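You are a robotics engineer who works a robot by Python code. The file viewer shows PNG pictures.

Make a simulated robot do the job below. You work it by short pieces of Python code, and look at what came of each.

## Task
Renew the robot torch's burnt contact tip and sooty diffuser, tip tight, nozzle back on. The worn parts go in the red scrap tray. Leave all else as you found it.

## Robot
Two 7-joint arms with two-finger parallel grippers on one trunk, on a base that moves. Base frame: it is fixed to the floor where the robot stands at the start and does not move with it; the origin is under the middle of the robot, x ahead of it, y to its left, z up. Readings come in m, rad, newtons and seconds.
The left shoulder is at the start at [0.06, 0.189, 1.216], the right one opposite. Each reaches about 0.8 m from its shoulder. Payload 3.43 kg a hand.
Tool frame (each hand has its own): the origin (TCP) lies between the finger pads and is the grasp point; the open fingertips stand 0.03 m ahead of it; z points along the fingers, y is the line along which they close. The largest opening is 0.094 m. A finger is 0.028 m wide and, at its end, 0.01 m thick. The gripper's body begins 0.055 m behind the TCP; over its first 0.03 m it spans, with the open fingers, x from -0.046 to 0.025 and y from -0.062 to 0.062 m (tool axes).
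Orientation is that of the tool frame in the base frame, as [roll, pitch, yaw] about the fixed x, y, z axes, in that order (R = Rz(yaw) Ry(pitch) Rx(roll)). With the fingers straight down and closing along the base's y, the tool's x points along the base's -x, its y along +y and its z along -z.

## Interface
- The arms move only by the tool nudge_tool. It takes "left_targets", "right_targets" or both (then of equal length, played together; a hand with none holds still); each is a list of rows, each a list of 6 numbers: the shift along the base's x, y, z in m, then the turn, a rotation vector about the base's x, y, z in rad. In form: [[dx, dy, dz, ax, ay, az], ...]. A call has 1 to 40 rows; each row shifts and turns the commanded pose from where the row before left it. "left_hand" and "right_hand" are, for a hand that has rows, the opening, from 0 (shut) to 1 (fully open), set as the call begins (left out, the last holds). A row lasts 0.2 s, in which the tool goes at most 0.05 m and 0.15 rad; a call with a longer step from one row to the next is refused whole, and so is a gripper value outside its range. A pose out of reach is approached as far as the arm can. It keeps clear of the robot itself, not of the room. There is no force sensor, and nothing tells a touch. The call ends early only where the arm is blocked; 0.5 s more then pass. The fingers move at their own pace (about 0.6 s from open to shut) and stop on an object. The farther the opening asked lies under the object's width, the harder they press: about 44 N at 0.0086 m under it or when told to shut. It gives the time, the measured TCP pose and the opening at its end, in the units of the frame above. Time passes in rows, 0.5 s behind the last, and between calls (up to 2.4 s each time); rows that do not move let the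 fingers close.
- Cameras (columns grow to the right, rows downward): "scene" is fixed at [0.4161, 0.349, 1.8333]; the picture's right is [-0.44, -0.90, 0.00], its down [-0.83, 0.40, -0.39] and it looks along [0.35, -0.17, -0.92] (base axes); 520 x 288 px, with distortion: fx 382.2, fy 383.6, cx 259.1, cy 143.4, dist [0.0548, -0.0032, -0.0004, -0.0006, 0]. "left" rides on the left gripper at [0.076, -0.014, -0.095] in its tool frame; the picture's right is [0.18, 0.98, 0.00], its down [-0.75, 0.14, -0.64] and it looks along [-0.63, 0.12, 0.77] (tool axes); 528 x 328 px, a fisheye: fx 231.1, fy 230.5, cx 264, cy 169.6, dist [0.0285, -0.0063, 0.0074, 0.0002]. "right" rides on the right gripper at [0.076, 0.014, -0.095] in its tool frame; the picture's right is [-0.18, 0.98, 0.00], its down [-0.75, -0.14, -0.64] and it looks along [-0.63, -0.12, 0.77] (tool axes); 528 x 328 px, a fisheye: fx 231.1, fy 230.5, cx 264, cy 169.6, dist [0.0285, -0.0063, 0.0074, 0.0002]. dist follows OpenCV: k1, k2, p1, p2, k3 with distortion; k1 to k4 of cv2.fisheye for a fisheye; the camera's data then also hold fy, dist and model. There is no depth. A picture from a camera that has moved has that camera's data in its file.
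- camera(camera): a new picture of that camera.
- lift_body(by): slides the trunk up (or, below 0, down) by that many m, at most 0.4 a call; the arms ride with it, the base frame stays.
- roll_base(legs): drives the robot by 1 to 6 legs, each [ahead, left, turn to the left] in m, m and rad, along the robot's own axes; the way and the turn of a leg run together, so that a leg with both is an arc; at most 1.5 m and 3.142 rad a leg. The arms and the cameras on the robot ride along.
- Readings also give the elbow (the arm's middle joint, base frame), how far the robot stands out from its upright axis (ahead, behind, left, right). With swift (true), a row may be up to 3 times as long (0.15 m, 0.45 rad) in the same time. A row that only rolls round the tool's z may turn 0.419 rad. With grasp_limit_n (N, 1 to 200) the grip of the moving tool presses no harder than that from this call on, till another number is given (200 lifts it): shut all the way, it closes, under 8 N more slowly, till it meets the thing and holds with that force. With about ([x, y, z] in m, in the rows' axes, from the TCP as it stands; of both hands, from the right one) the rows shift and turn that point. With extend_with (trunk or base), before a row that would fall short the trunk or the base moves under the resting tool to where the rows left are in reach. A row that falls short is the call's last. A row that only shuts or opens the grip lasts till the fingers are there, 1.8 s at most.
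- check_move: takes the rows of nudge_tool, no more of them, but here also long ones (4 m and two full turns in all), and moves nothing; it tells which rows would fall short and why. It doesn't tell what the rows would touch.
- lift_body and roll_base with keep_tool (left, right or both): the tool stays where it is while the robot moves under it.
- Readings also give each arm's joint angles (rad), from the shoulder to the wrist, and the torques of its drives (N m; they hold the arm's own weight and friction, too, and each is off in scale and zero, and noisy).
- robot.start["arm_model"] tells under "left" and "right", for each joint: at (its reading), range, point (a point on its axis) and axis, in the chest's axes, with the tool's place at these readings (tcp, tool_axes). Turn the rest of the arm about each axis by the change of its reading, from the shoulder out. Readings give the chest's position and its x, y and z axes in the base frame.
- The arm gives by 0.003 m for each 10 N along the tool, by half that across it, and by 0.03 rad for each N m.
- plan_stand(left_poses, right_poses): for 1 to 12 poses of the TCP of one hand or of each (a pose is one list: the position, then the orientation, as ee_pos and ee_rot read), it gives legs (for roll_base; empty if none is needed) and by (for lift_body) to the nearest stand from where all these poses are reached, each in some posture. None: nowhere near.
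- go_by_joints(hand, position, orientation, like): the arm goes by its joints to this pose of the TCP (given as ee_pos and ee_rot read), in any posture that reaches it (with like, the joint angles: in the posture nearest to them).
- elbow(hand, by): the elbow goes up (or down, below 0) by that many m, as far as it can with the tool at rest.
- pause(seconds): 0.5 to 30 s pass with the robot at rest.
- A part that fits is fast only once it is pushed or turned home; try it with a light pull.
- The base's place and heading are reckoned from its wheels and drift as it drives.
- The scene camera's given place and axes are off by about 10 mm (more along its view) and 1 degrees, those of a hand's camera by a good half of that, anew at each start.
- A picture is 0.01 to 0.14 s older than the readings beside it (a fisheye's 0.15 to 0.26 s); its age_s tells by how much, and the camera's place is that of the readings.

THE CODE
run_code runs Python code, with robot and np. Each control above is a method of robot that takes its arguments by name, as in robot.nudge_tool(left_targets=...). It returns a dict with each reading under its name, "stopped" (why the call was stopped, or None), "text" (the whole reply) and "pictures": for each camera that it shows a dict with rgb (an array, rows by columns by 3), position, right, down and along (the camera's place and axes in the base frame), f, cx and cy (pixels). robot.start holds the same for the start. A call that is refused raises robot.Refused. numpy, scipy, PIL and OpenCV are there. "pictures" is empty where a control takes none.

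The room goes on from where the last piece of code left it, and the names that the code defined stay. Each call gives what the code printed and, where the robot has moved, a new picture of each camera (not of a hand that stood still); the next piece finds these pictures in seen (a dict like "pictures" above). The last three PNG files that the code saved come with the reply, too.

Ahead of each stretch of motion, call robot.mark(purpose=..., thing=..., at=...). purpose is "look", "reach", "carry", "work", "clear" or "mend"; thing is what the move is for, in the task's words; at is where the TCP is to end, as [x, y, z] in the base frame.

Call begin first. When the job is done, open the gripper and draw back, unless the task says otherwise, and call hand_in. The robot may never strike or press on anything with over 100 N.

Request:
begin()

```text
The code runs in /workdir/runs/start0.
t: 0.0
left_ee_pos: [0.4193, 0.2458, 1.1612]
left_ee_rot: [-3.141, -0.001, 3.141]
left_grip_width: 0.0941
left_joint angles: [0.157, 0.213, 0.178, 1.836, 0.0, 0.915, -0.157]
left_joint torques: [-0.16, -8.45, -6.96, -4.04, 0.1, 0.08, 0.0]
left_elbow: [0.1837, 0.2073, 1.5033]
right_ee_pos: [0.2853, -0.0341, 1.2029]
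right_ee_rot: [3.141, 0.0, -3.141]
right_grip_width: 0.094
right_joint angles: [-0.602, -0.002, -0.026, 2.211, 0.0, 0.96, 0.604]
right_joint torques: [0.56, -6.03, -5.82, -5.22, -0.03, 0.03, -0.03]
right_elbow: [0.0854, -0.1711, 1.5351]
trunk travel left (down, up): [-0.788, 0.202]
robot x, y, heading: [-0.0002, 0.0002, 0.002]
stands out: [0.464, 0.23, 0.308, 0.279]
chest position: [0.0004, 0.0001, 1.2151]
chest axes: [[1.0, 0.0, -0.0009], [0.0, 1.0, -0.0005], [0.0009, 0.0005, 1.0]]
at 0 s; pictures: scene, right, left
```

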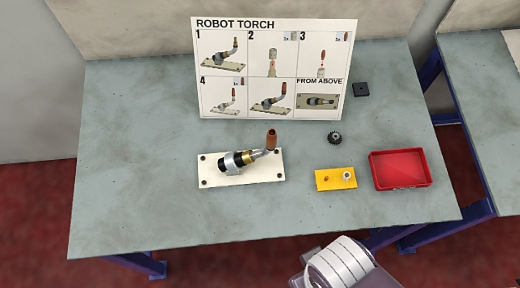

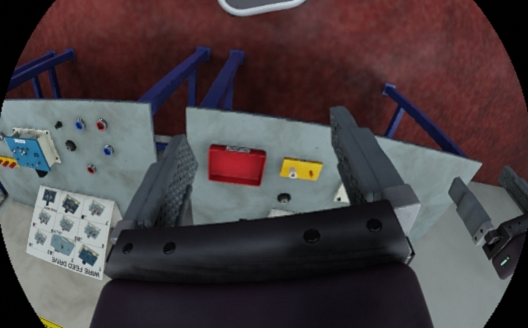

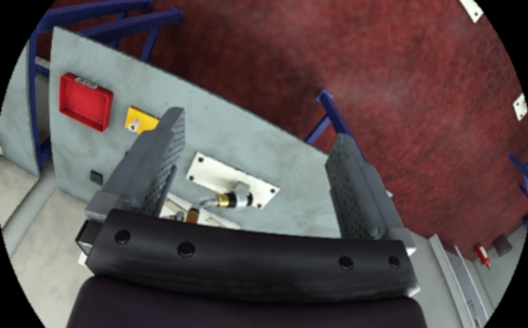

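```python
import cv2, numpy as np
from PIL import Image
S=robot.start
print(S.keys())
for k,p in S['pictures'].items():
    print(k,{a:(b if a!='rgb' else b.shape) for a,b in p.items()})
print(S['arm_model'])
def crop(p,box,s,name):
    im=p['rgb'] if isinstance(p,dict) else p
    x0,y0,x1,y1=box
    c=cv2.resize(im[y0:y1,x0:x1],None,fx=s,fy=s,interpolation=cv2.INTER_CUBIC)
    Image.fromarray(c).save(name)
crop(S['pictures']['scene'],(180,5,370,130),7,'a.png')
crop(S['pictures']['scene'],(185,115,445,205),6,'b.png')
```

```text
dict_keys(['stopped', 'text', 't', 'left_ee_pos', 'left_ee_rot', 'left_grip_width', 'left_joint angles', 'left_joint torques', 'left_elbow', 'right_ee_pos', 'right_ee_rot', 'right_grip_width', 'right_joint angles', 'right_joint torques', 'right_elbow', 'trunk travel left (down, up)', 'robot x, y, heading', 'stands out', 'chest position', 'chest axes', 'pictures', 'arm_model'])
scene {'position': array([0.4161, 0.349 , 1.8333]), 'right': array([-0.4371, -0.8994,  0.    ]), 'down': array([-0.8275,  0.4021, -0.3919]), 'along': array([ 0.3525, -0.1713, -0.92  ]), 'f': 382.2, 'cx': 259.1, 'cy': 143.4, 'fy': 383.6, 'dist': array([ 0.0548, -0.0032, -0.0004, -0.0006,  0.    ]), 'model': 'radial', 'age_s': 0.022, 'rgb': (288, 520, 3)}
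right {'position': array([ 0.2079, -0.0209,  1.2969]), 'right': array([ 0.1847,  0.9828, -0.001 ]), 'down': array([ 0.7535, -0.1409,  0.6422]), 'along': array([ 0.6309, -0.1193, -0.7666]), 'f': 231.1, 'cx': 264.0, 'cy': 169.6, 'fy': 230.5, 'dist': array([ 0.0285, -0.0063,  0.0074,  0.0002]), 'model': 'fisheye', 'age_s': 0.195, 'rgb': (328, 528, 3)}
left {'position': array([0.3421, 0.2326, 1.258 ]), 'right': array([-1.849e-01,  9.827e-01, -4.000e-04]), 'down': array([0.7538, 0.142 , 0.6416]), 'along': array([ 0.6306,  0.1184, -0.7671]), 'f': 231.1, 'cx': 264.0, 'cy': 169.6, 'fy': 230.5, 'dist': array([ 0.0285, -0.0063,  0.0074,  0.0002]), 'model': 'fisheye', 'age_s': 0.182, 'rgb': (328, 528, 3)}
{'left': {'at': [0.1576, 0.2131, 0.17767, 1.83574, 0.0, 0.91508, -0.15778], 'range': [[-2.25147, 2.25147], [-0.31416, 2.70526], [-0.45379, 1.65806], [0.03491, 2.56563], [-2.86234, 2.86234], [-2.00713, 0.95993], [-3.00197, 3.00197]], 'point': [[0.059, 0.1883, -0.0995], [0.0589, 0.1883, 0.0005], [0.0919, 0.1935, 0.1557], [0.1832, 0.2079, 0.2894], [0.2719, 0.222, 0.2642], [0.4159, 0.245, 0.1522], [0.416, 0.245, 0.0822]], 'axis': [[-0.0009, -0.0005, 1.0], [-0.157, 0.9876, 0.0003], [-0.157, 0.9876, 0.0003], [-0.157, 0.9876, 0.0003], [-0.7833, -0.1247, 0.609], [-0.1569, 0.9876, 0.0004], [-0.0009, -0.0005, 1.0]], 'slides': [False, False, False, False, False, False, False], 'tcp': [0.4161, 0.2451, -0.0528], 'tool_axes': [[-1.0, 0.0001, -0.0009], [0.0001, 1.0, 0.0005], [0.0009, 0.0005, -1.0]]}, 'right': {'at': [-0.60284, -0.00227, -0.0267, 2.21046, -0.00052, 0.95993, 0.60353], 'range': [[-2.25147, 2.25147], [-0.31416, 2.70526], [-0.45379, 1.65806], [0.03491, 2.56563], [-2.86234, 2.86234], [-2.00713, 0.95993], [-3.00197, 3.00197]], 'point': [[0.059, -0.1893, -0.0996], [0.0589, -0.1894, 0.0004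], [0.0585, -0.1897, 0.1591], [0.0831, -0.1727, 0.3189], [0.1579, -0.1212, 0.2977], [0.2821, -0.0357, 0.1924], [0.2822, -0.0357, 0.1224]], 'axis': [[0.0009, 0.0005, -1.0], [-0.567, 0.8238, -0.0001], [-0.567, 0.8238, -0.0001], [-0.567, 0.8238, -0.0001], [0.6754, 0.4647, -0.5726], [-0.5672, 0.8236, -0.0006], [0.0012, 0.0001, -1.0]], 'slides': [False, False, False, False, False, False, False], 'tcp': [0.2824, -0.0357, -0.0126], 'tool_axes': [[-1.0, 0.0004, -0.0012], [0.0004, 1.0, 0.0001], [0.0012, 0.0001, -1.0]]}}
at 0 s; pictures: a.png, b.png
```

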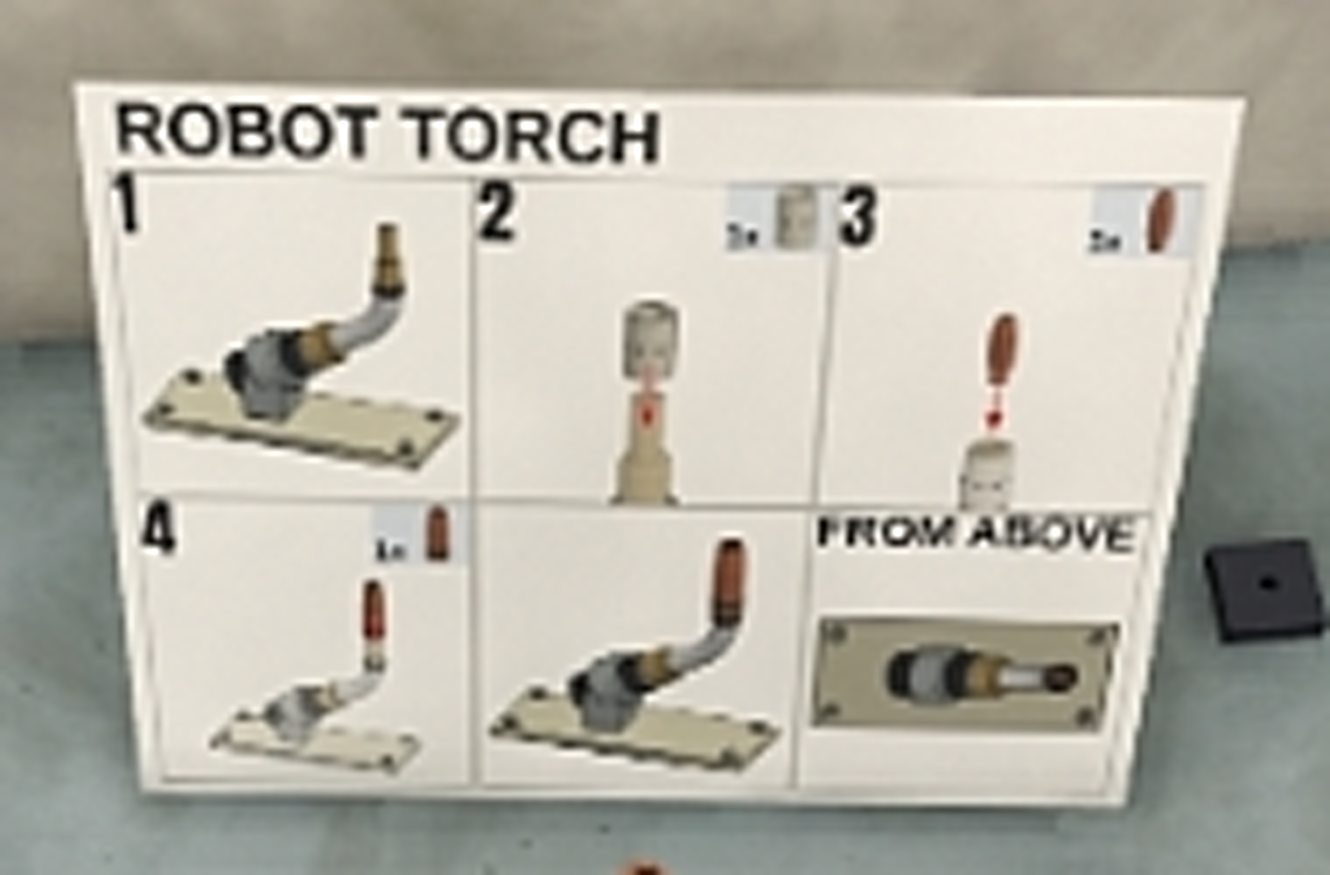

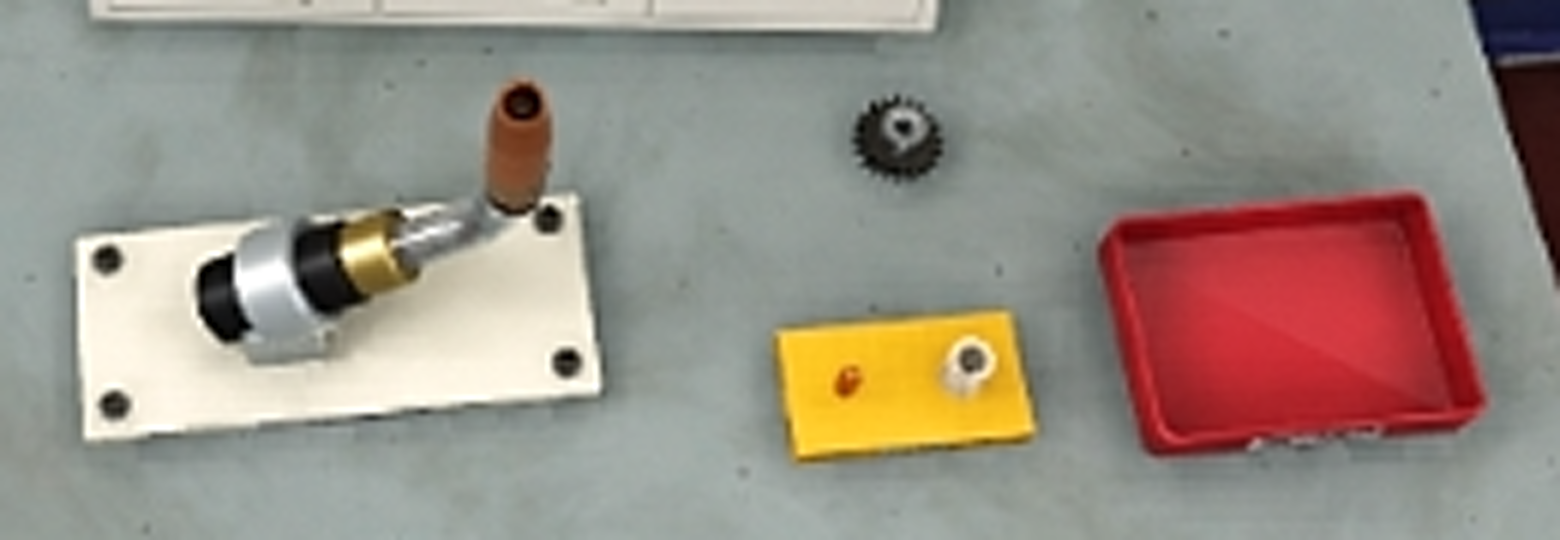

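```python
crop(S['pictures']['left'],(50,60,290,240),6,'a.png')
crop(S['pictures']['right'],(190,120,370,230),8,'b.png')
r=robot.camera(camera='scene'); print(r['text'], r.keys())
```

```text
taken dict_keys(['stopped', 'text', 'taken', 'pictures'])
at 0 s; pictures: a.png, b.png
```

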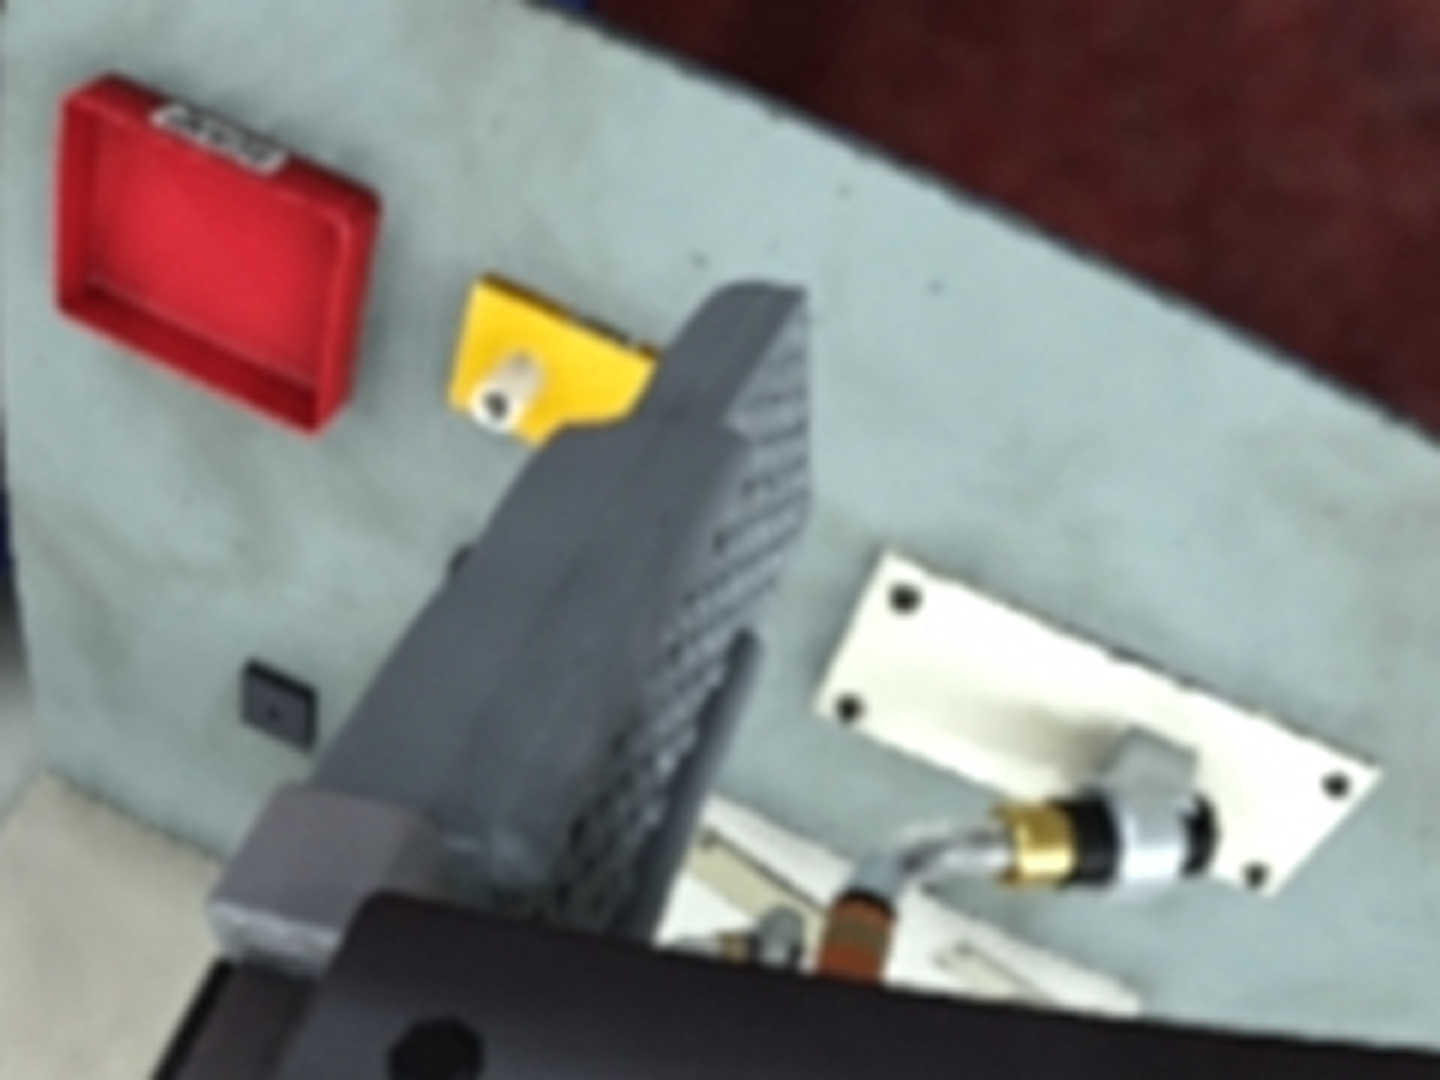

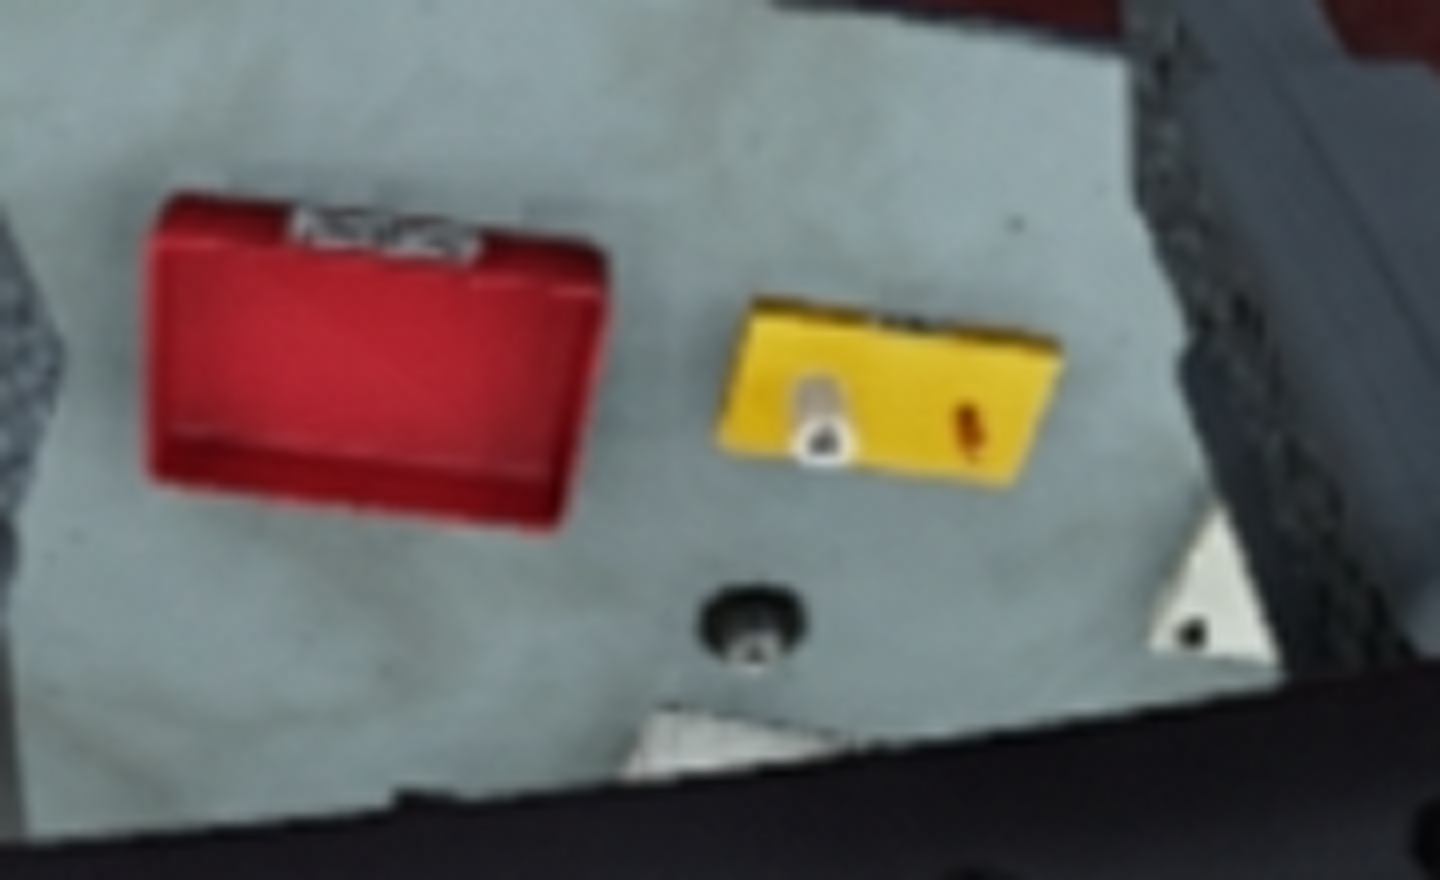

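```python
from scipy.spatial.transform import Rotation as Rot
from scipy.optimize import least_squares
np.set_printoptions(precision=4,suppress=True,linewidth=160)
def K(p): return np.array([[p['f'],0,p['cx']],[0,p['fy'],p['cy']],[0,0,1.]])
def Rc(p):
    M=np.array([p['right'],p['down'],p['along']]).T
    u,s,vt=np.linalg.svd(M); return u@vt
def rayc(p,uv):
    pts=np.array(uv,float).reshape(-1,1,2)
    if p['model']=='fisheye':
        x=(uv[0]-p['cx'])/p['f']; y=(uv[1]-p['cy'])/p['fy']; td=np.hypot(x,y); k=p['dist']; th=td
        for _ in range(30): th=td/(1+k[0]*th**2+k[1]*th**4+k[2]*th**6+k[3]*th**8)
        return np.array([np.sin(th)*x/max(td,1e-9),np.sin(th)*y/max(td,1e-9),np.cos(th)])
    n=cv2.undistortPoints(pts,K(p),p['dist'])[0,0]
    d=np.array([n[0],n[1],1.]); return d/np.linalg.norm(d)
def ray(p,uv): return np.array(p['position']),Rc(p)@rayc(p,uv)
def proj(p,X):
    X=np.atleast_2d(X); c=(X-p['position'])@Rc(p)
    if p['model']=='fisheye':
        r=np.hypot(c[:,0],c[:,1]); th=np.arctan2(r,c[:,2]); k=p['dist']
        td=th*(1+k[0]*th**2+k[1]*th**4+k[2]*th**6+k[3]*th**8); r=np.maximum(r,1e-12)
        o=np.c_[p['cx']+p['f']*td*c[:,0]/r,p['cy']+p['fy']*td*c[:,1]/r]
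    else:
        o=cv2.projectPoints(c.reshape(-1,1,3),np.zeros(3),np.zeros(3),K(p),p['dist'])[0][:,0]
    return o if len(o)>1 else o[0]
def tri(obs):
    A=np.zeros((3,3));b=np.zeros(3);R=[ray(p,uv) for p,uv in obs]
    for o,d in R:
        M=np.eye(3)-np.outer(d,d);A+=M;b+=M@o
    X=np.linalg.solve(A,b)
    return X,np.array([np.linalg.norm(np.cross(X-o,d)) for o,d in R])
def onz(p,uv,z):
    o,d=ray(p,uv); return o+d*(z-o[2])/d[2]
def cp(box,s,X,Y): return (box[0]+(X+.5)/s-.5, box[1]+(Y+.5)/s-.5)
P0=S['pictures']
sc=lambda X,Y:(P0['scene'],cp((185,115),6,X,Y))
lf=lambda X,Y:(P0['left'],cp((50,60),6,X,Y))
rt=lambda X,Y:(P0['right'],cp((190,120),8,X,Y))
F={'bolt_fr':[sc(567,361),lf(904,598)],'bolt_br':[sc(548,217),lf(848,709),rt(1191,634)],'bolt_fl':[sc(114,404),lf(1336,785)],'bolt_bl':[sc(107,259),lf(1256,875)],
'diff_top':[sc(972,358),lf(495,404),rt(824,440)],'tip_top':[sc(853,371),rt(974,455)],'y_fr':[sc(1036,433),lf(480,283),rt(750,312)],
'y_fl':[sc(795,459),rt(1064,352)],'y_bl':[sc(776,329),rt(1012,488)],'y_br':[sc(1011,311),rt(716,445),lf(447,402)],'gear':[sc(903,127),rt(754,655)],
'tray_br':[sc(1424,192),lf(56,308),rt(146,480)],'tray_bl':[sc(1112,217),lf(315,436),rt(560,531)],'nozbase':[sc(515,195),lf(860,915)]}
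for k,v in F.items(): print(k,*tri(v))
```

```text
bolt_fr [0.6937 0.1475 0.8252] [0.005 0.005]
bolt_br [0.7686 0.1182 0.8128] [0.0076 0.0041 0.0039]
bolt_fl [0.7721 0.3424 0.8145] [0.0064 0.0064]
bolt_bl [0.8389 0.3176 0.8156] [0.0066 0.0066]
diff_top [ 0.6135 -0.0168  0.8403] [0.0065 0.0031 0.0043]
tip_top [0.6335 0.0334 0.8322] [0.0057 0.0057]
y_fr [ 0.5764 -0.034   0.8132] [0.007  0.0034 0.0053]
y_fl [0.6145 0.0704 0.8068] [0.0064 0.0064]
y_bl [0.6719 0.0489 0.8109] [0.0059 0.0059]
y_br [ 0.63   -0.0538  0.817 ] [0.0067 0.0045 0.0034]
gear [ 0.732  -0.0539  0.8207] [0.0057 0.0057]
tray_br [ 0.5918 -0.2463  0.8372] [0.0041 0.0018 0.004 ]
tray_bl [ 0.6441 -0.1125  0.8344] [0.0051 0.0022 0.0034]
nozbase [0.7306 0.1594 0.9575] [0.0055 0.0055]
at 0 s; pictures: none, as the robot has not moved
```

```python
ps=P0['scene']
zt=0.803
for n,uv in dict(fl=(67,259),fr=(463,219),bl=(85,61),br=(405,38),card_bl=(200,118),card_br=(341,120),nextfl=(498,215)).items(): print(n,onz(ps,uv,zt))
a=onz(ps,(67,259),zt);b=onz(ps,(463,219),zt); print('edge dir',np.degrees(np.arctan2(*(a-b)[[1,0]]))-90)
for z in (1.0,1.02,1.04,1.06): print(z,onz(ps,cp((185,115),6,521,102),z))
for z in (0.95,1.0,1.05,1.1): print('cardtop',z,onz(ps,(191,17),z),onz(ps,(357,19),z))
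d=[np.pi,0,np.pi]
r=robot.plan_stand(left_poses=[[0.73,0.16,1.0]+d,[0.73,0.16,1.12]+d],right_poses=[[0.73,0.16,1.0]+d,[0.73,0.16,1.1]+d,[0.63,0.03,0.85]+d,[0.57,-0.16,0.87]+d])
print(r['text'])
crop(P0['scene'],(0,0,520,288),3,'a.png')
crop(P0['right'],(0,0,528,328),3,'b.png')
```

```text
fl [0.7374 0.7384 0.803 ]
fr [ 0.3771 -0.2361  0.803 ]
bl [1.3073 0.5305 0.803 ]
br [ 0.9381 -0.4362  0.803 ]
card_bl [0.963  0.2809 0.803 ]
card_br [ 0.7718 -0.0971  0.803 ]
nextfl [ 0.3469 -0.3248  0.803 ]
edge dir -20.291599849075126
1.0 [0.7501 0.1538 1.    ]
1.02 [0.7421 0.1585 1.02  ]
1.04 [0.734  0.1632 1.04  ]
1.06 [0.726  0.1679 1.06  ]
cardtop 0.95 [1.1971 0.1886 0.95  ] [ 0.9805 -0.2393  0.95  ]
cardtop 1.0 [1.1529 0.1977 1.    ] [ 0.9485 -0.206   1.    ]
cardtop 1.05 [1.1087 0.2067 1.05  ] [ 0.9166 -0.1727  1.05  ]
cardtop 1.1 [1.0644 0.2158 1.1   ] [ 0.8846 -0.1394  1.1   ]
legs: [[0.3, 0.075, 0.0]]
by: 0.0
at 0 s; pictures: scene, a.png, b.png
```

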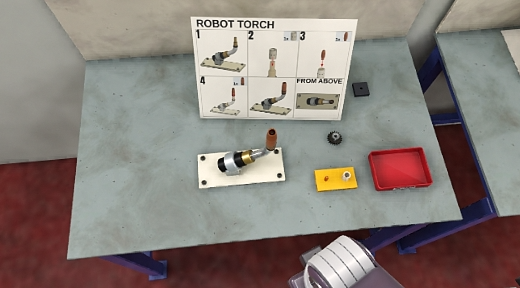

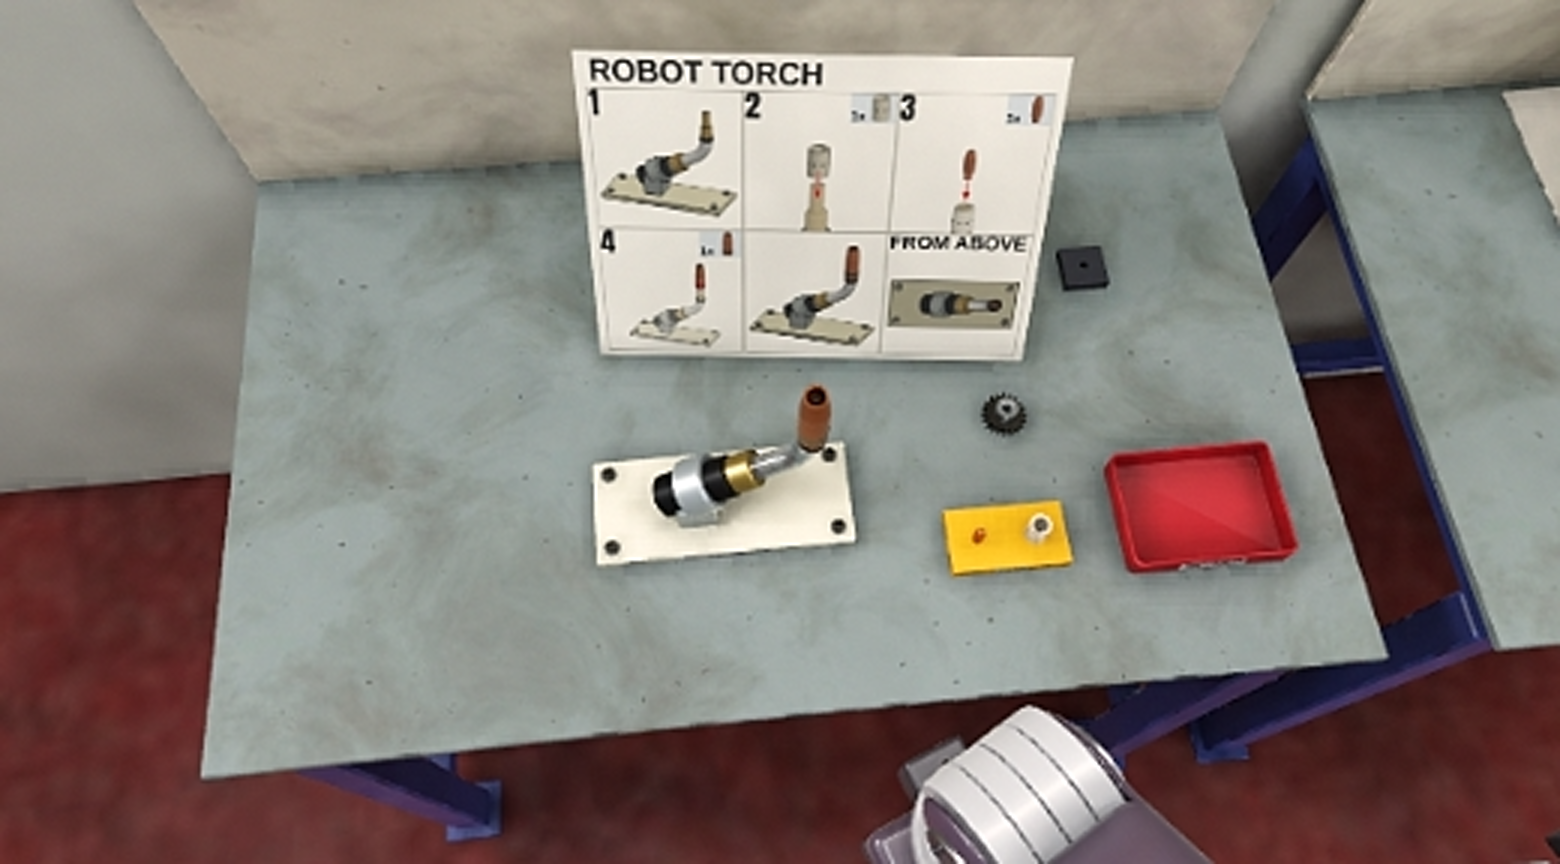

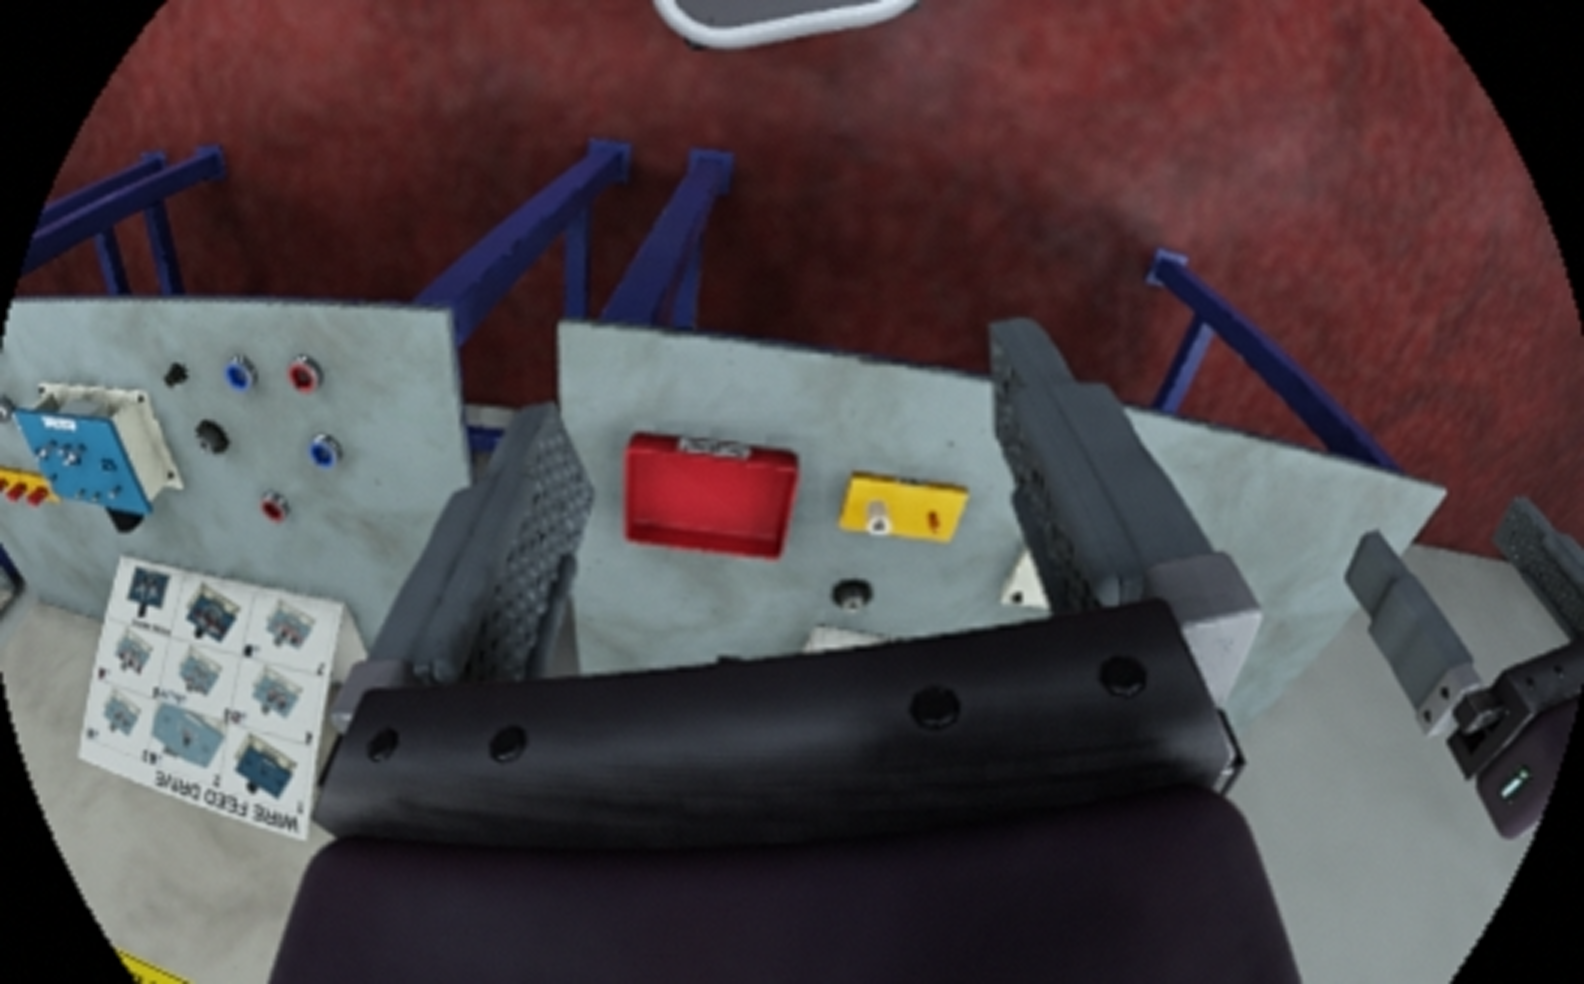

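```python
robot.mark(purpose='reach',thing='robot torch',at=[0.767,0.319,1.161])
r=robot.roll_base(legs=[[0.2446,0.2827,-0.354]])
print(r['text'])
R1=r
print(r['pictures'].keys())
```

```text
t: 2.8
left_ee_pos: [0.7644, 0.3186, 1.1613]
left_ee_rot: [-3.141, -0.003, 2.801]
left_grip_width: 0.0941
left_joint angles: [0.159, 0.213, 0.178, 1.836, 0.0, 0.916, -0.159]
left_joint torques: [-0.43, -8.91, -7.14, -3.74, 0.13, 0.12, -0.03]
left_elbow: [0.5311, 0.3605, 1.506]
right_ee_pos: [0.5436, 0.099, 1.2034]
right_ee_rot: [-3.141, -0.002, 2.798]
right_grip_width: 0.094
right_joint angles: [-0.602, 0.0, -0.026, 2.208, 0.0, 0.962, 0.602]
right_joint torques: [0.5, -6.56, -5.78, -5.04, -0.05, 0.08, -0.03]
right_elbow: [0.3106, 0.0344, 1.5355]
trunk travel left (down, up): [-0.788, 0.202]
robot x, y, heading: [0.2871, 0.2281, -0.34]
stands out: [0.465, 0.257, 0.309, 0.279]
chest position: [0.2882, 0.2269, 1.2161]
chest axes: [[0.9418, -0.3362, -0.0016], [0.3361, 0.9418, -0.0011], [0.0019, 0.0005, 1.0]]
dict_keys([])
at 3 s; pictures: scene, right, left
```

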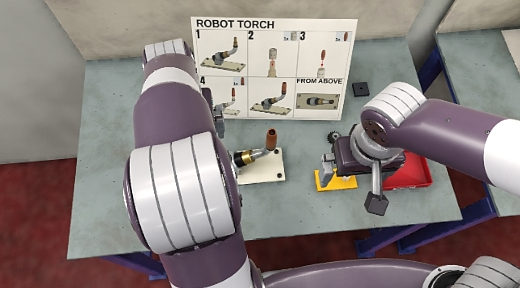

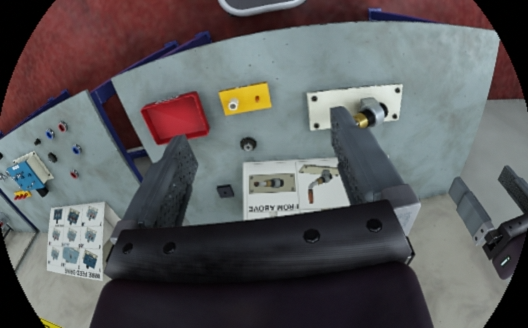

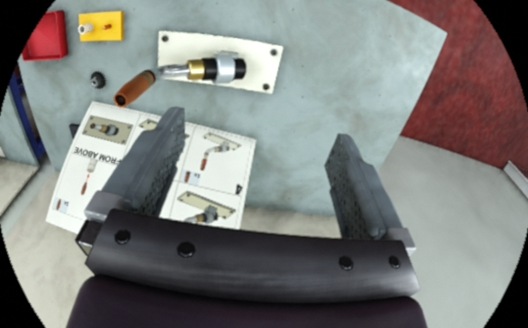

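```python
LOG=[]
def snap(tag,r,cams=('left','right')):
    out={}
    for c in cams:
        p=robot.camera(camera=c)['pictures'][c]
        p=dict(p); p['cam']=c; p['tag']=tag
        if c!='scene':
            p['tcp']=np.array(r[c+'_ee_pos']); p['rot']=np.array(r[c+'_ee_rot'])
        out[c]=p; PIC[(tag,c)]=p
    return out
PIC={}
P1=snap('1',R1,('left','right','scene'))
crop(P1['left'],(60,0,300,140),6,'a.png')
crop(P1['right'],(205,70,415,160),7,'b.png')
crop(P1['left'],(40,95,270,235),6,'c.png')
print(R1['left_ee_pos'],R1['left_ee_rot'],P1['left']['position'])
```

```text
[0.7644, 0.3186, 1.1613] [-3.141, -0.003, 2.801] [0.6888 0.3321 1.2563]
at 3 s; pictures: a.png, b.png, c.png
```

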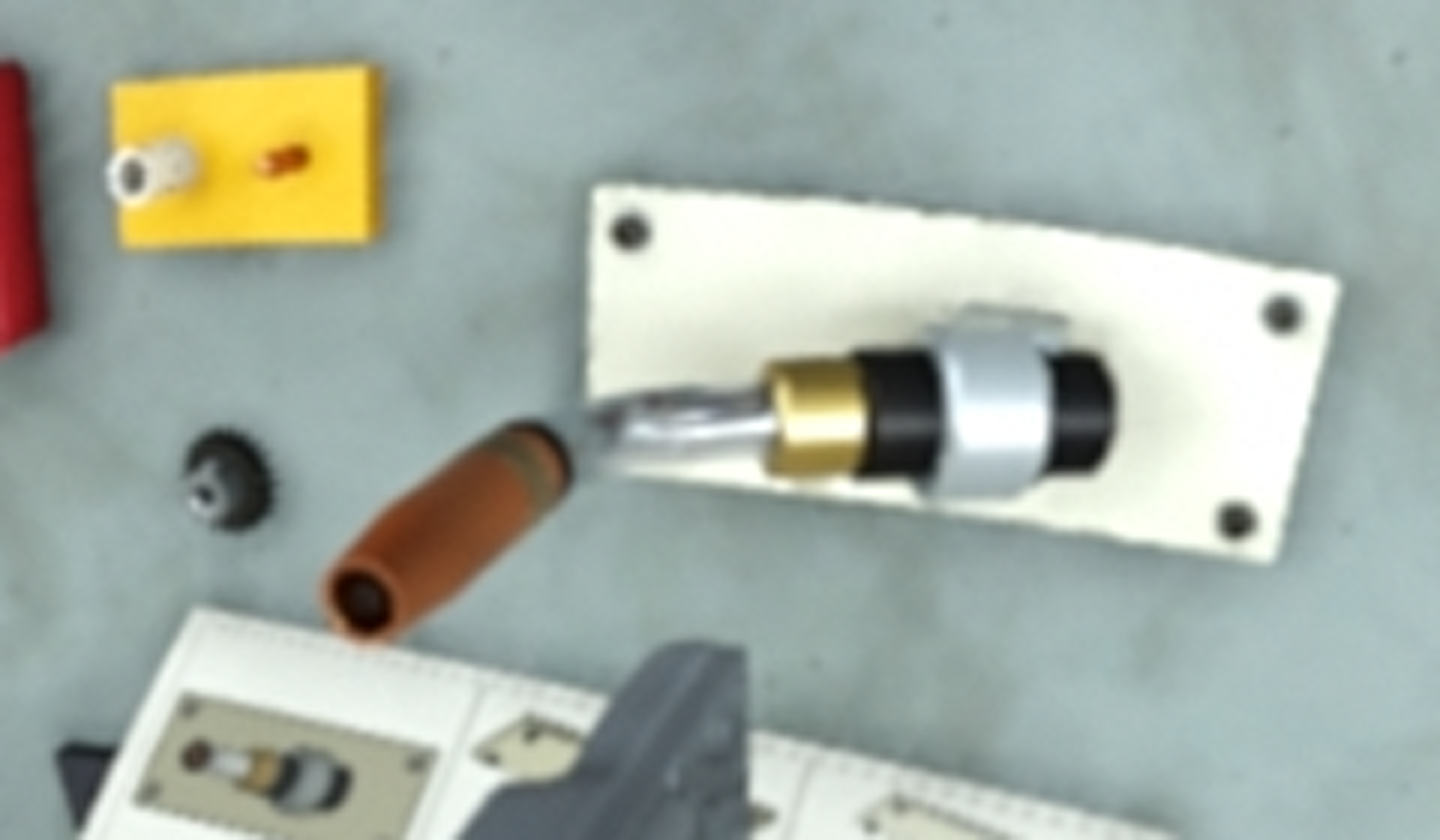

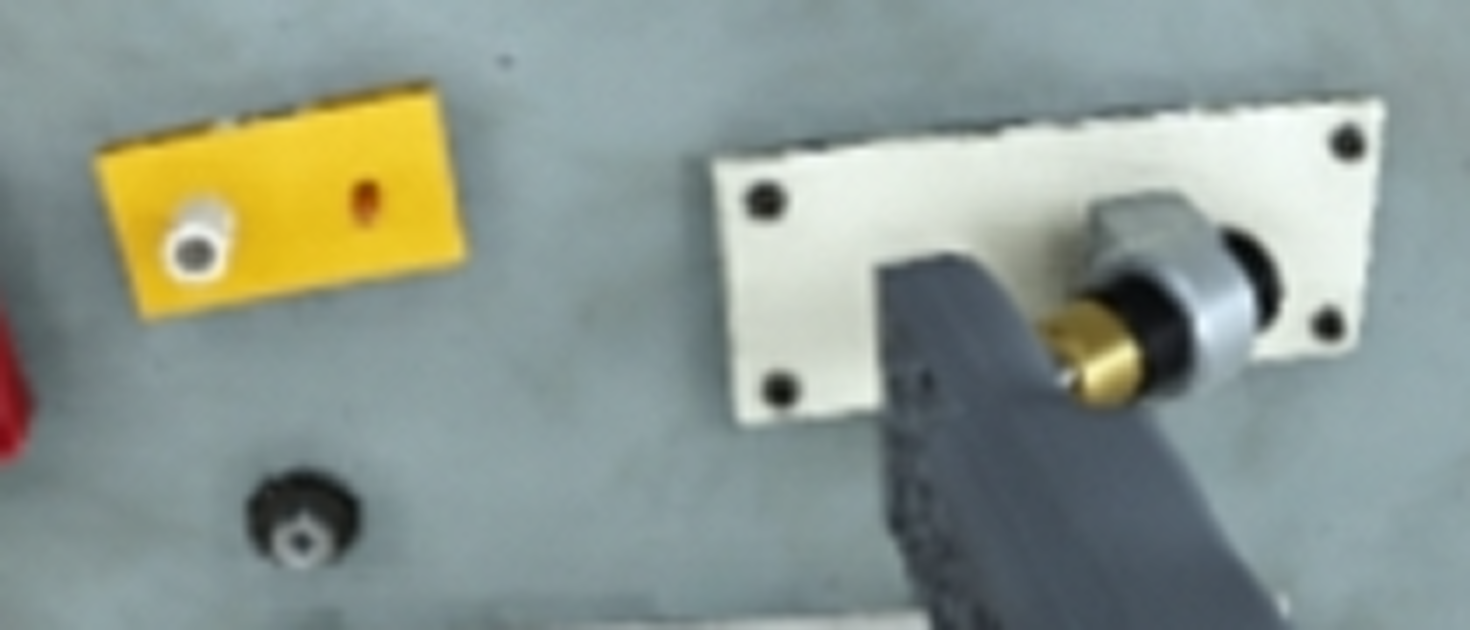

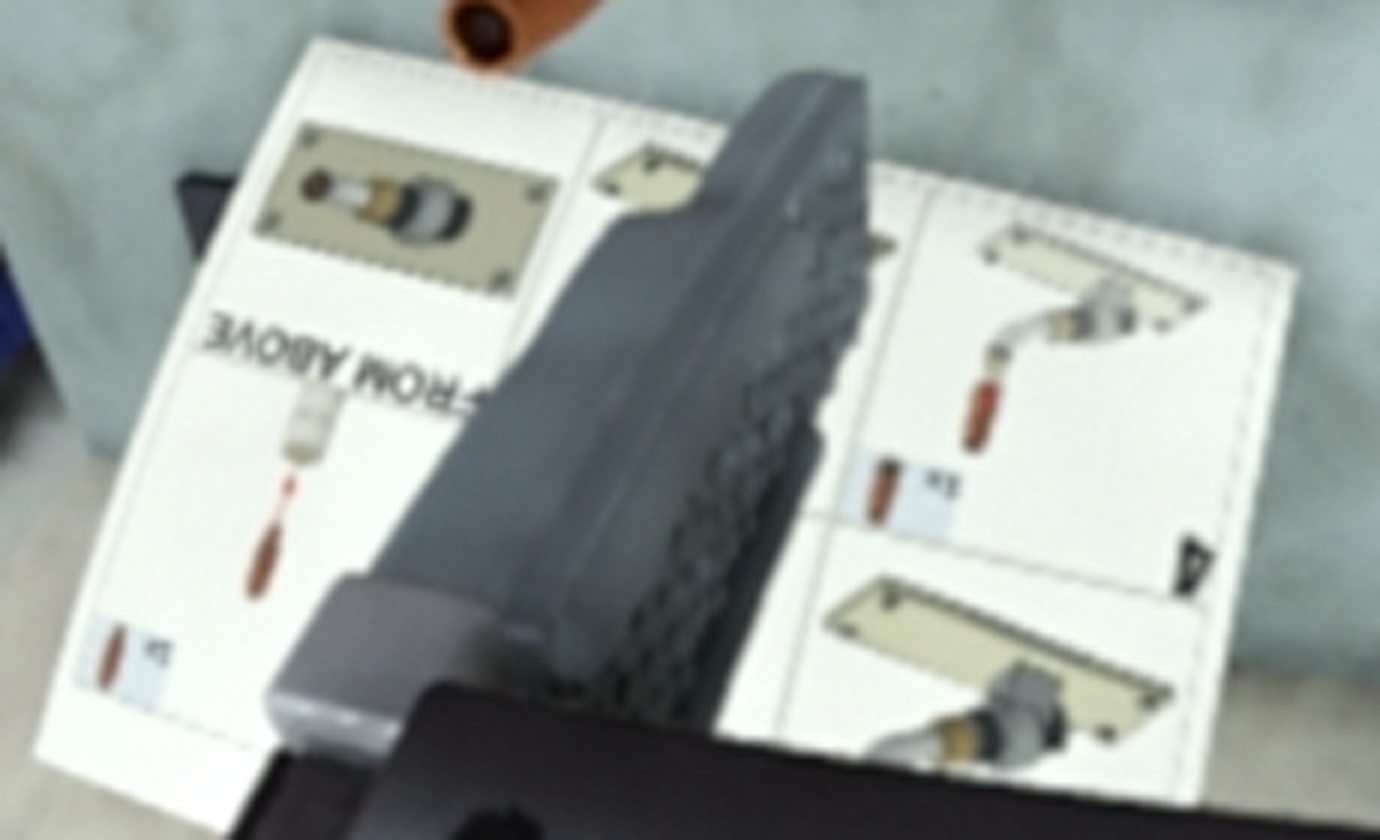

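```python
for c in ('left','right','scene'):
    p=dict(P0[c]); p['cam']=c; p['tag']='0'; PIC[('0',c)]=p
def blob(p,uv,rad=4,dark=True):
    g=p['rgb'].astype(float).mean(2)
    u,v=uv
    for _ in range(6):
        yy,xx=np.mgrid[int(round(v))-rad-2:int(round(v))+rad+3,int(round(u))-rad-2:int(round(u))+rad+3]
        w=g[yy,xx]; rr=np.hypot(xx-u,yy-v)
        bg=np.median(w[(rr>rad-0.7)&(rr<rad+1)])
        d=(bg-w) if dark else (w-bg)
        d=d*(rr<=rad); m=d.max()
        d=np.clip(d-0.25*m,0,0.5*m)
        u=(d*xx).sum()/d.sum(); v=(d*yy).sum()/d.sum()
    return (u,v)
OBS={}
def add(tag,cam,box,s,feats,sig=0.5):
    p=PIC[(tag,cam)]
    for n,xy in feats.items():
        uv=cp(box,s,*xy[:2]); sg=sig
        if len(xy)>2:
            uv2=blob(p,uv,xy[2]); 
            if np.hypot(uv2[0]-uv[0],uv2[1]-uv[1])>1.2: print('blob moved',tag,cam,n,uv,uv2)
            else: uv=uv2; sg=0.2
        OBS[(tag,cam,n)]=(np.array(uv),sg)
add('0','scene',(185,115),6,dict(fr=(567,361,4),br=(548,217,3),fl=(114,404,4),bl=(107,259,4),diff=(972,358),y_fr=(1036,433),y_fl=(795,459),y_bl=(776,329),y_br=(1011,311),gear=(903,127),noz=(521,102),sp1=(743,472,3),card_bl=(90,17),card_br=(938,32)))
add('0','left',(50,60),6,dict(fr=(904,598,4),br=(848,709,3),fl=(1336,785,3),bl=(1256,875,3),diff=(495,404),y_fr=(480,283),y_br=(447,402),sp1=(700,260,3)))
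add('0','right',(190,120),8,dict(br=(1191,634,3),diff=(824,440),y_fr=(750,312),y_fl=(1064,352),y_bl=(1012,488),y_br=(716,445),gear=(754,655),sp1=(1016,222,3)))
add('1','left',(60,0),6,dict(fr=(630,231,4),fl=(1282,314,5),bl=(1236,521,5),diff=(131,177),y_fr=(110,85),y_fl=(368,64),y_bl=(366,241),y_br=(122,249),gear=(204,493),noz=(363,600),sp1=(444,52,3),card_br=(195,606),tip=(263,165)))
add('1','right',(205,70),7,dict(fr=(765,201,4),br=(780,389,4),fl=(1347,143,4),bl=(1328,324,3),diff=(196,254),y_fr=(94,157),y_fl=(436,90),y_bl=(468,262),y_br=(143,322),gear=(301,541),sp1=(505,61,3),tip=(367,218)))
CAL={'left':np.zeros(6),'right':np.zeros(6),'scene':np.zeros(6)}
def corr(p,cal=None,dp=None):
    cal=CAL[p['cam']] if cal is None else cal
    q=dict(p); R=Rc(p); pos=p['position']+R@cal[:3]; R=R@Rot.from_rotvec(cal[3:]).as_matrix()
    if dp is not None:
        D=Rot.from_rotvec(dp[3:]).as_matrix(); c=p.get('tcp',np.zeros(3))
        pos=c+D@(pos-c)+dp[:3]; R=D@R
    q['position']=pos; q['right'],q['down'],q['along']=R.T
    return q
PT={}
def BA(verbose=True,extra=None,sp=0.0003,sr=0.0015):
    global DP
    from collections import Counter
    cnt=Counter(k[2] for k in OBS); names=sorted(n for n in cnt if cnt[n]>=2)
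    pics=sorted({k[:2] for k in OBS})
    hp=[k for k in pics if k[1]!='scene']
    for n in names:
        if n not in PT: PT[n]=tri([(corr(PIC[k[:2]]),v[0]) for k,v in OBS.items() if k[2]==n])[0]
    x0=np.r_[CAL['left'],CAL['right'],CAL['scene'],np.zeros(6),np.zeros(6*len(hp)),np.concatenate([PT[n] for n in names])]
    byp={k:[(names.index(o[2]),v) for o,v in OBS.items() if o[:2]==k and o[2] in names] for k in pics}
    o=24+6*len(hp)
    def f(x,det=False):
        cal=dict(left=x[:6],right=x[6:12],scene=x[12:18]); b=x[18:24]; X=x[o:].reshape(-1,3)
        res=[x[:3]/.004,x[3:6]/.008,x[6:9]/.004,x[9:12]/.008,x[12:15]/.012,x[15:18]/.017,b/np.array([.01,.01,.001,.002,.002,.02])]
        out={}
        for k in pics:
            if not byp[k]: continue
            dp=None
            if k in hp:
                i=hp.index(k); dp=x[24+6*i:30+6*i]; res+= [dp[:3]/sp,dp[3:]/sr]
            q=corr(PIC[k],cal[k[1]],dp)
            Xk=X[[i for i,_ in byp[k]]]
            if k[0]=='0': Xk=Rot.from_rotvec(b[3:]).apply(Xk)+b[:3]
            e=np.atleast_2d(proj(q,Xk))-np.array([v[0] for _,v in byp[k]])
            out[k]={names[i]:np.round(ee,1).tolist() for (i,_),ee in zip(byp[k],e) if np.abs(ee).max()>0.7}
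            res.append((e/np.array([v[1] for _,v in byp[k]])[:,None]).ravel())
        if extra: res.append(extra(cal,dict(zip(names,X))))
        return out if det else np.concatenate(res)
    s=least_squares(f,x0,x_scale=0.001,loss='soft_l1',f_scale=2.0)
    x=s.x; CAL.update(left=x[:6],right=x[6:12],scene=x[12:18])
    DP={k:x[24+6*i:30+6*i] for i,k in enumerate(hp)}
    sd=np.sqrt(np.diag(np.linalg.pinv(s.jac.T@s.jac)))
    for i,n in enumerate(names): PT[n]=x[o+3*i:o+3*i+3]
    if verbose:
        print('cost',s.cost,'n',len(s.fun),len(x)); print('L',CAL['left'],sd[:6]);print('R',CAL['right'],sd[6:12]);print('S',CAL['scene'],'base',x[18:24])
        for i,n in enumerate(names): print(n,PT[n],sd[o+3*i:o+3*i+3]*1000)
        print({k:v for k,v in f(x,True).items() if v})
BA()
```

```text
cost 462.21076429123343 n 156 90
L [-0.0023 -0.0053  0.0016 -0.0031  0.0075 -0.0013] [0.0035 0.0037 0.0033 0.0055 0.0068 0.0055]
R [ 0.0023  0.0027 -0.0038  0.0088 -0.0037  0.0027] [0.0036 0.0036 0.0033 0.0059 0.006  0.0056]
S [-0.0102 -0.0082  0.0055 -0.0009  0.0147 -0.002 ] base [ 0.0031  0.0073  0.0007  0.0001 -0.0021 -0.0054]
bl [0.84   0.3115 0.8075] [5.2729 4.4897 8.3785]
br [0.7684 0.1132 0.8071] [4.842  4.4021 8.5959]
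card_br [ 0.7812 -0.1164  0.7867] [ 5.5382  7.3014 10.4379]
diff [ 0.6167 -0.0248  0.8304] [4.2511 5.3502 8.3049]
fl [0.7725 0.3363 0.8066] [4.6725 4.5078 8.1753]
fr [0.7009 0.1378 0.806 ] [4.3031 4.2375 8.1664]
gear [ 0.7349 -0.0625  0.8133] [4.9169 5.8723 8.8354]
noz [0.7443 0.1502 1.02  ] [4.368  5.1223 7.1657]
sp1 [0.6159 0.0563 0.7392] [4.4911 4.923  9.4819]
tip [0.6349 0.0263 0.8261] [4.2241 4.9932 8.4932]
y_bl [0.6727 0.0418 0.806 ] [4.3612 4.8379 8.5885]
y_br [ 0.6351 -0.0631  0.8044] [4.4452 5.8326 8.8633]
y_fl [0.6153 0.0628 0.804 ] [4.1791 4.6625 8.4957]
y_fr [ 0.578  -0.0421  0.8049] [4.3309 5.5961 8.7615]
{('0', 'left'): {'y_fr': [-1.3, -0.6], 'sp1': [10.1, 9.4]}, ('0', 'right'): {'sp1': [-0.1, 3.0]}, ('0', 'scene'): {'y_br': [-0.8, -0.5], 'sp1': [6.9, 2.3]}, ('1', 'right'): {'sp1': [-12.1, -2.5]}}
at 3 s; pictures: none, as the robot has not moved
```

```python
for k in [k for k in OBS if k[2]=='sp1']: del OBS[k]
BA(False); print(PT['noz'],PT['fr'])
ST=R1
def Rm(rpy): return Rot.from_euler('xyz',rpy)
def down(yaw_deg): return Rot.from_euler('z',np.radians(yaw_deg))*Rot.from_euler('xyz',[np.pi,0,np.pi])
def pose(h,r=None):
    r=r or ST; return np.array(r[h+'_ee_pos']),Rm(r[h+'_ee_rot'])
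def yawof(R): 
    x=-R.as_matrix()[:,0]; return np.degrees(np.arctan2(x[1],x[0]))
def ease(n):
    t=np.linspace(0,1,n+1); return t if n<3 else 0.5*t+0.5*(3*t**2-2*t**3)
def line(dp,rv=(0,0,0),v=0.04,w=0.13,n=None):
    dp=np.array(dp,float); rv=np.array(rv,float)
    n=n or max(1,int(np.ceil(1.25*max(np.linalg.norm(dp)/v,np.linalg.norm(rv)/w))))
    return [list(np.r_[dp,rv]*d) for d in np.diff(ease(n))]
def to(h,p,R=None,**k):
    p0,R0=pose(h); rv=(R*R0.inv()).as_rotvec() if R is not None else np.zeros(3)
    return line(np.array(p)-p0,rv,**k)
def rep(r,hands=('left','right')):
    for h in hands:
        p,R=pose(h,r); z=R.as_matrix()[:,2]
        print(h,p,'yaw %.1f'%yawof(R),'z',z,'w',r[h+'_grip_width'],'\n  q',r[h+'_joint angles'],'\n  tq',r[h+'_joint torques'])
    print('t',r['t'],'stopped',r['stopped'],'chest',r['chest position'])
def go(show=True,**k):
    global ST
    r=robot.nudge_tool(**k); ST=r; LOG.append((k,{a:b for a,b in r.items() if a!='pictures'}))
    if show: rep(r,[h for h in ('left','right') if h+'_targets' in k])
    return r
tgt=[0.744,0.150,1.085]
rows=to('left',tgt,down(-40))
print(robot.check_move(left_targets=rows)['text'])
robot.mark(purpose='reach',thing='nozzle',at=tgt)
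r=go(left_targets=rows,left_hand=0.6)
print(r['text'])
P2=snap('2',r)
crop(P2['left'],(130,0,400,200),5,'a.png')
```

```text
[0.7466 0.1471 1.0169] [0.7019 0.1377 0.8067]
every row is in reach
left [0.7406 0.1487 1.087 ] yaw -40.3 z [-0.0017 -0.002  -1.    ] w 0.0559 
  q [-0.271, 0.436, 0.241, 1.693, 0.002, 0.771, -0.091] 
  tq [0.13, -10.88, -7.71, -3.7, 0.11, 0.13, -0.05]
t 5.1 stopped None chest [0.2878, 0.2258, 1.2164]
t: 5.1
left_ee_pos: [0.7406, 0.1487, 1.087]
left_ee_rot: [-3.139, 0.0, 2.438]
left_grip_width: 0.0559
left_joint angles: [-0.271, 0.436, 0.241, 1.693, 0.002, 0.771, -0.091]
left_joint torques: [0.13, -10.88, -7.71, -3.7, 0.11, 0.13, -0.05]
left_elbow: [0.565, 0.2741, 1.4626]
right_ee_pos: [0.5439, 0.0975, 1.2028]
right_ee_rot: [3.14, -0.002, 2.798]
right_grip_width: 0.094
right_joint angles: [-0.602, -0.002, -0.026, 2.21, 0.0, 0.962, 0.602]
right_joint torques: [0.38, -6.03, -5.77, -5.21, -0.04, 0.05, -0.03]
right_elbow: [0.3106, 0.0344, 1.5355]
left joints allow a turn about the tool's z of: [2.793, -2.967]
trunk travel left (down, up): [-0.788, 0.202]
robot x, y, heading: [0.287, 0.2281, -0.34]
stands out: [0.503, 0.257, 0.269, 0.28]
chest position: [0.2878, 0.2258, 1.2164]
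chest axes: [[0.9418, -0.3362, -0.0011], [0.3362, 0.9418, 0.0], [0.0011, -0.0004, 1.0]]
at 5 s; pictures: scene, left, a.png
```

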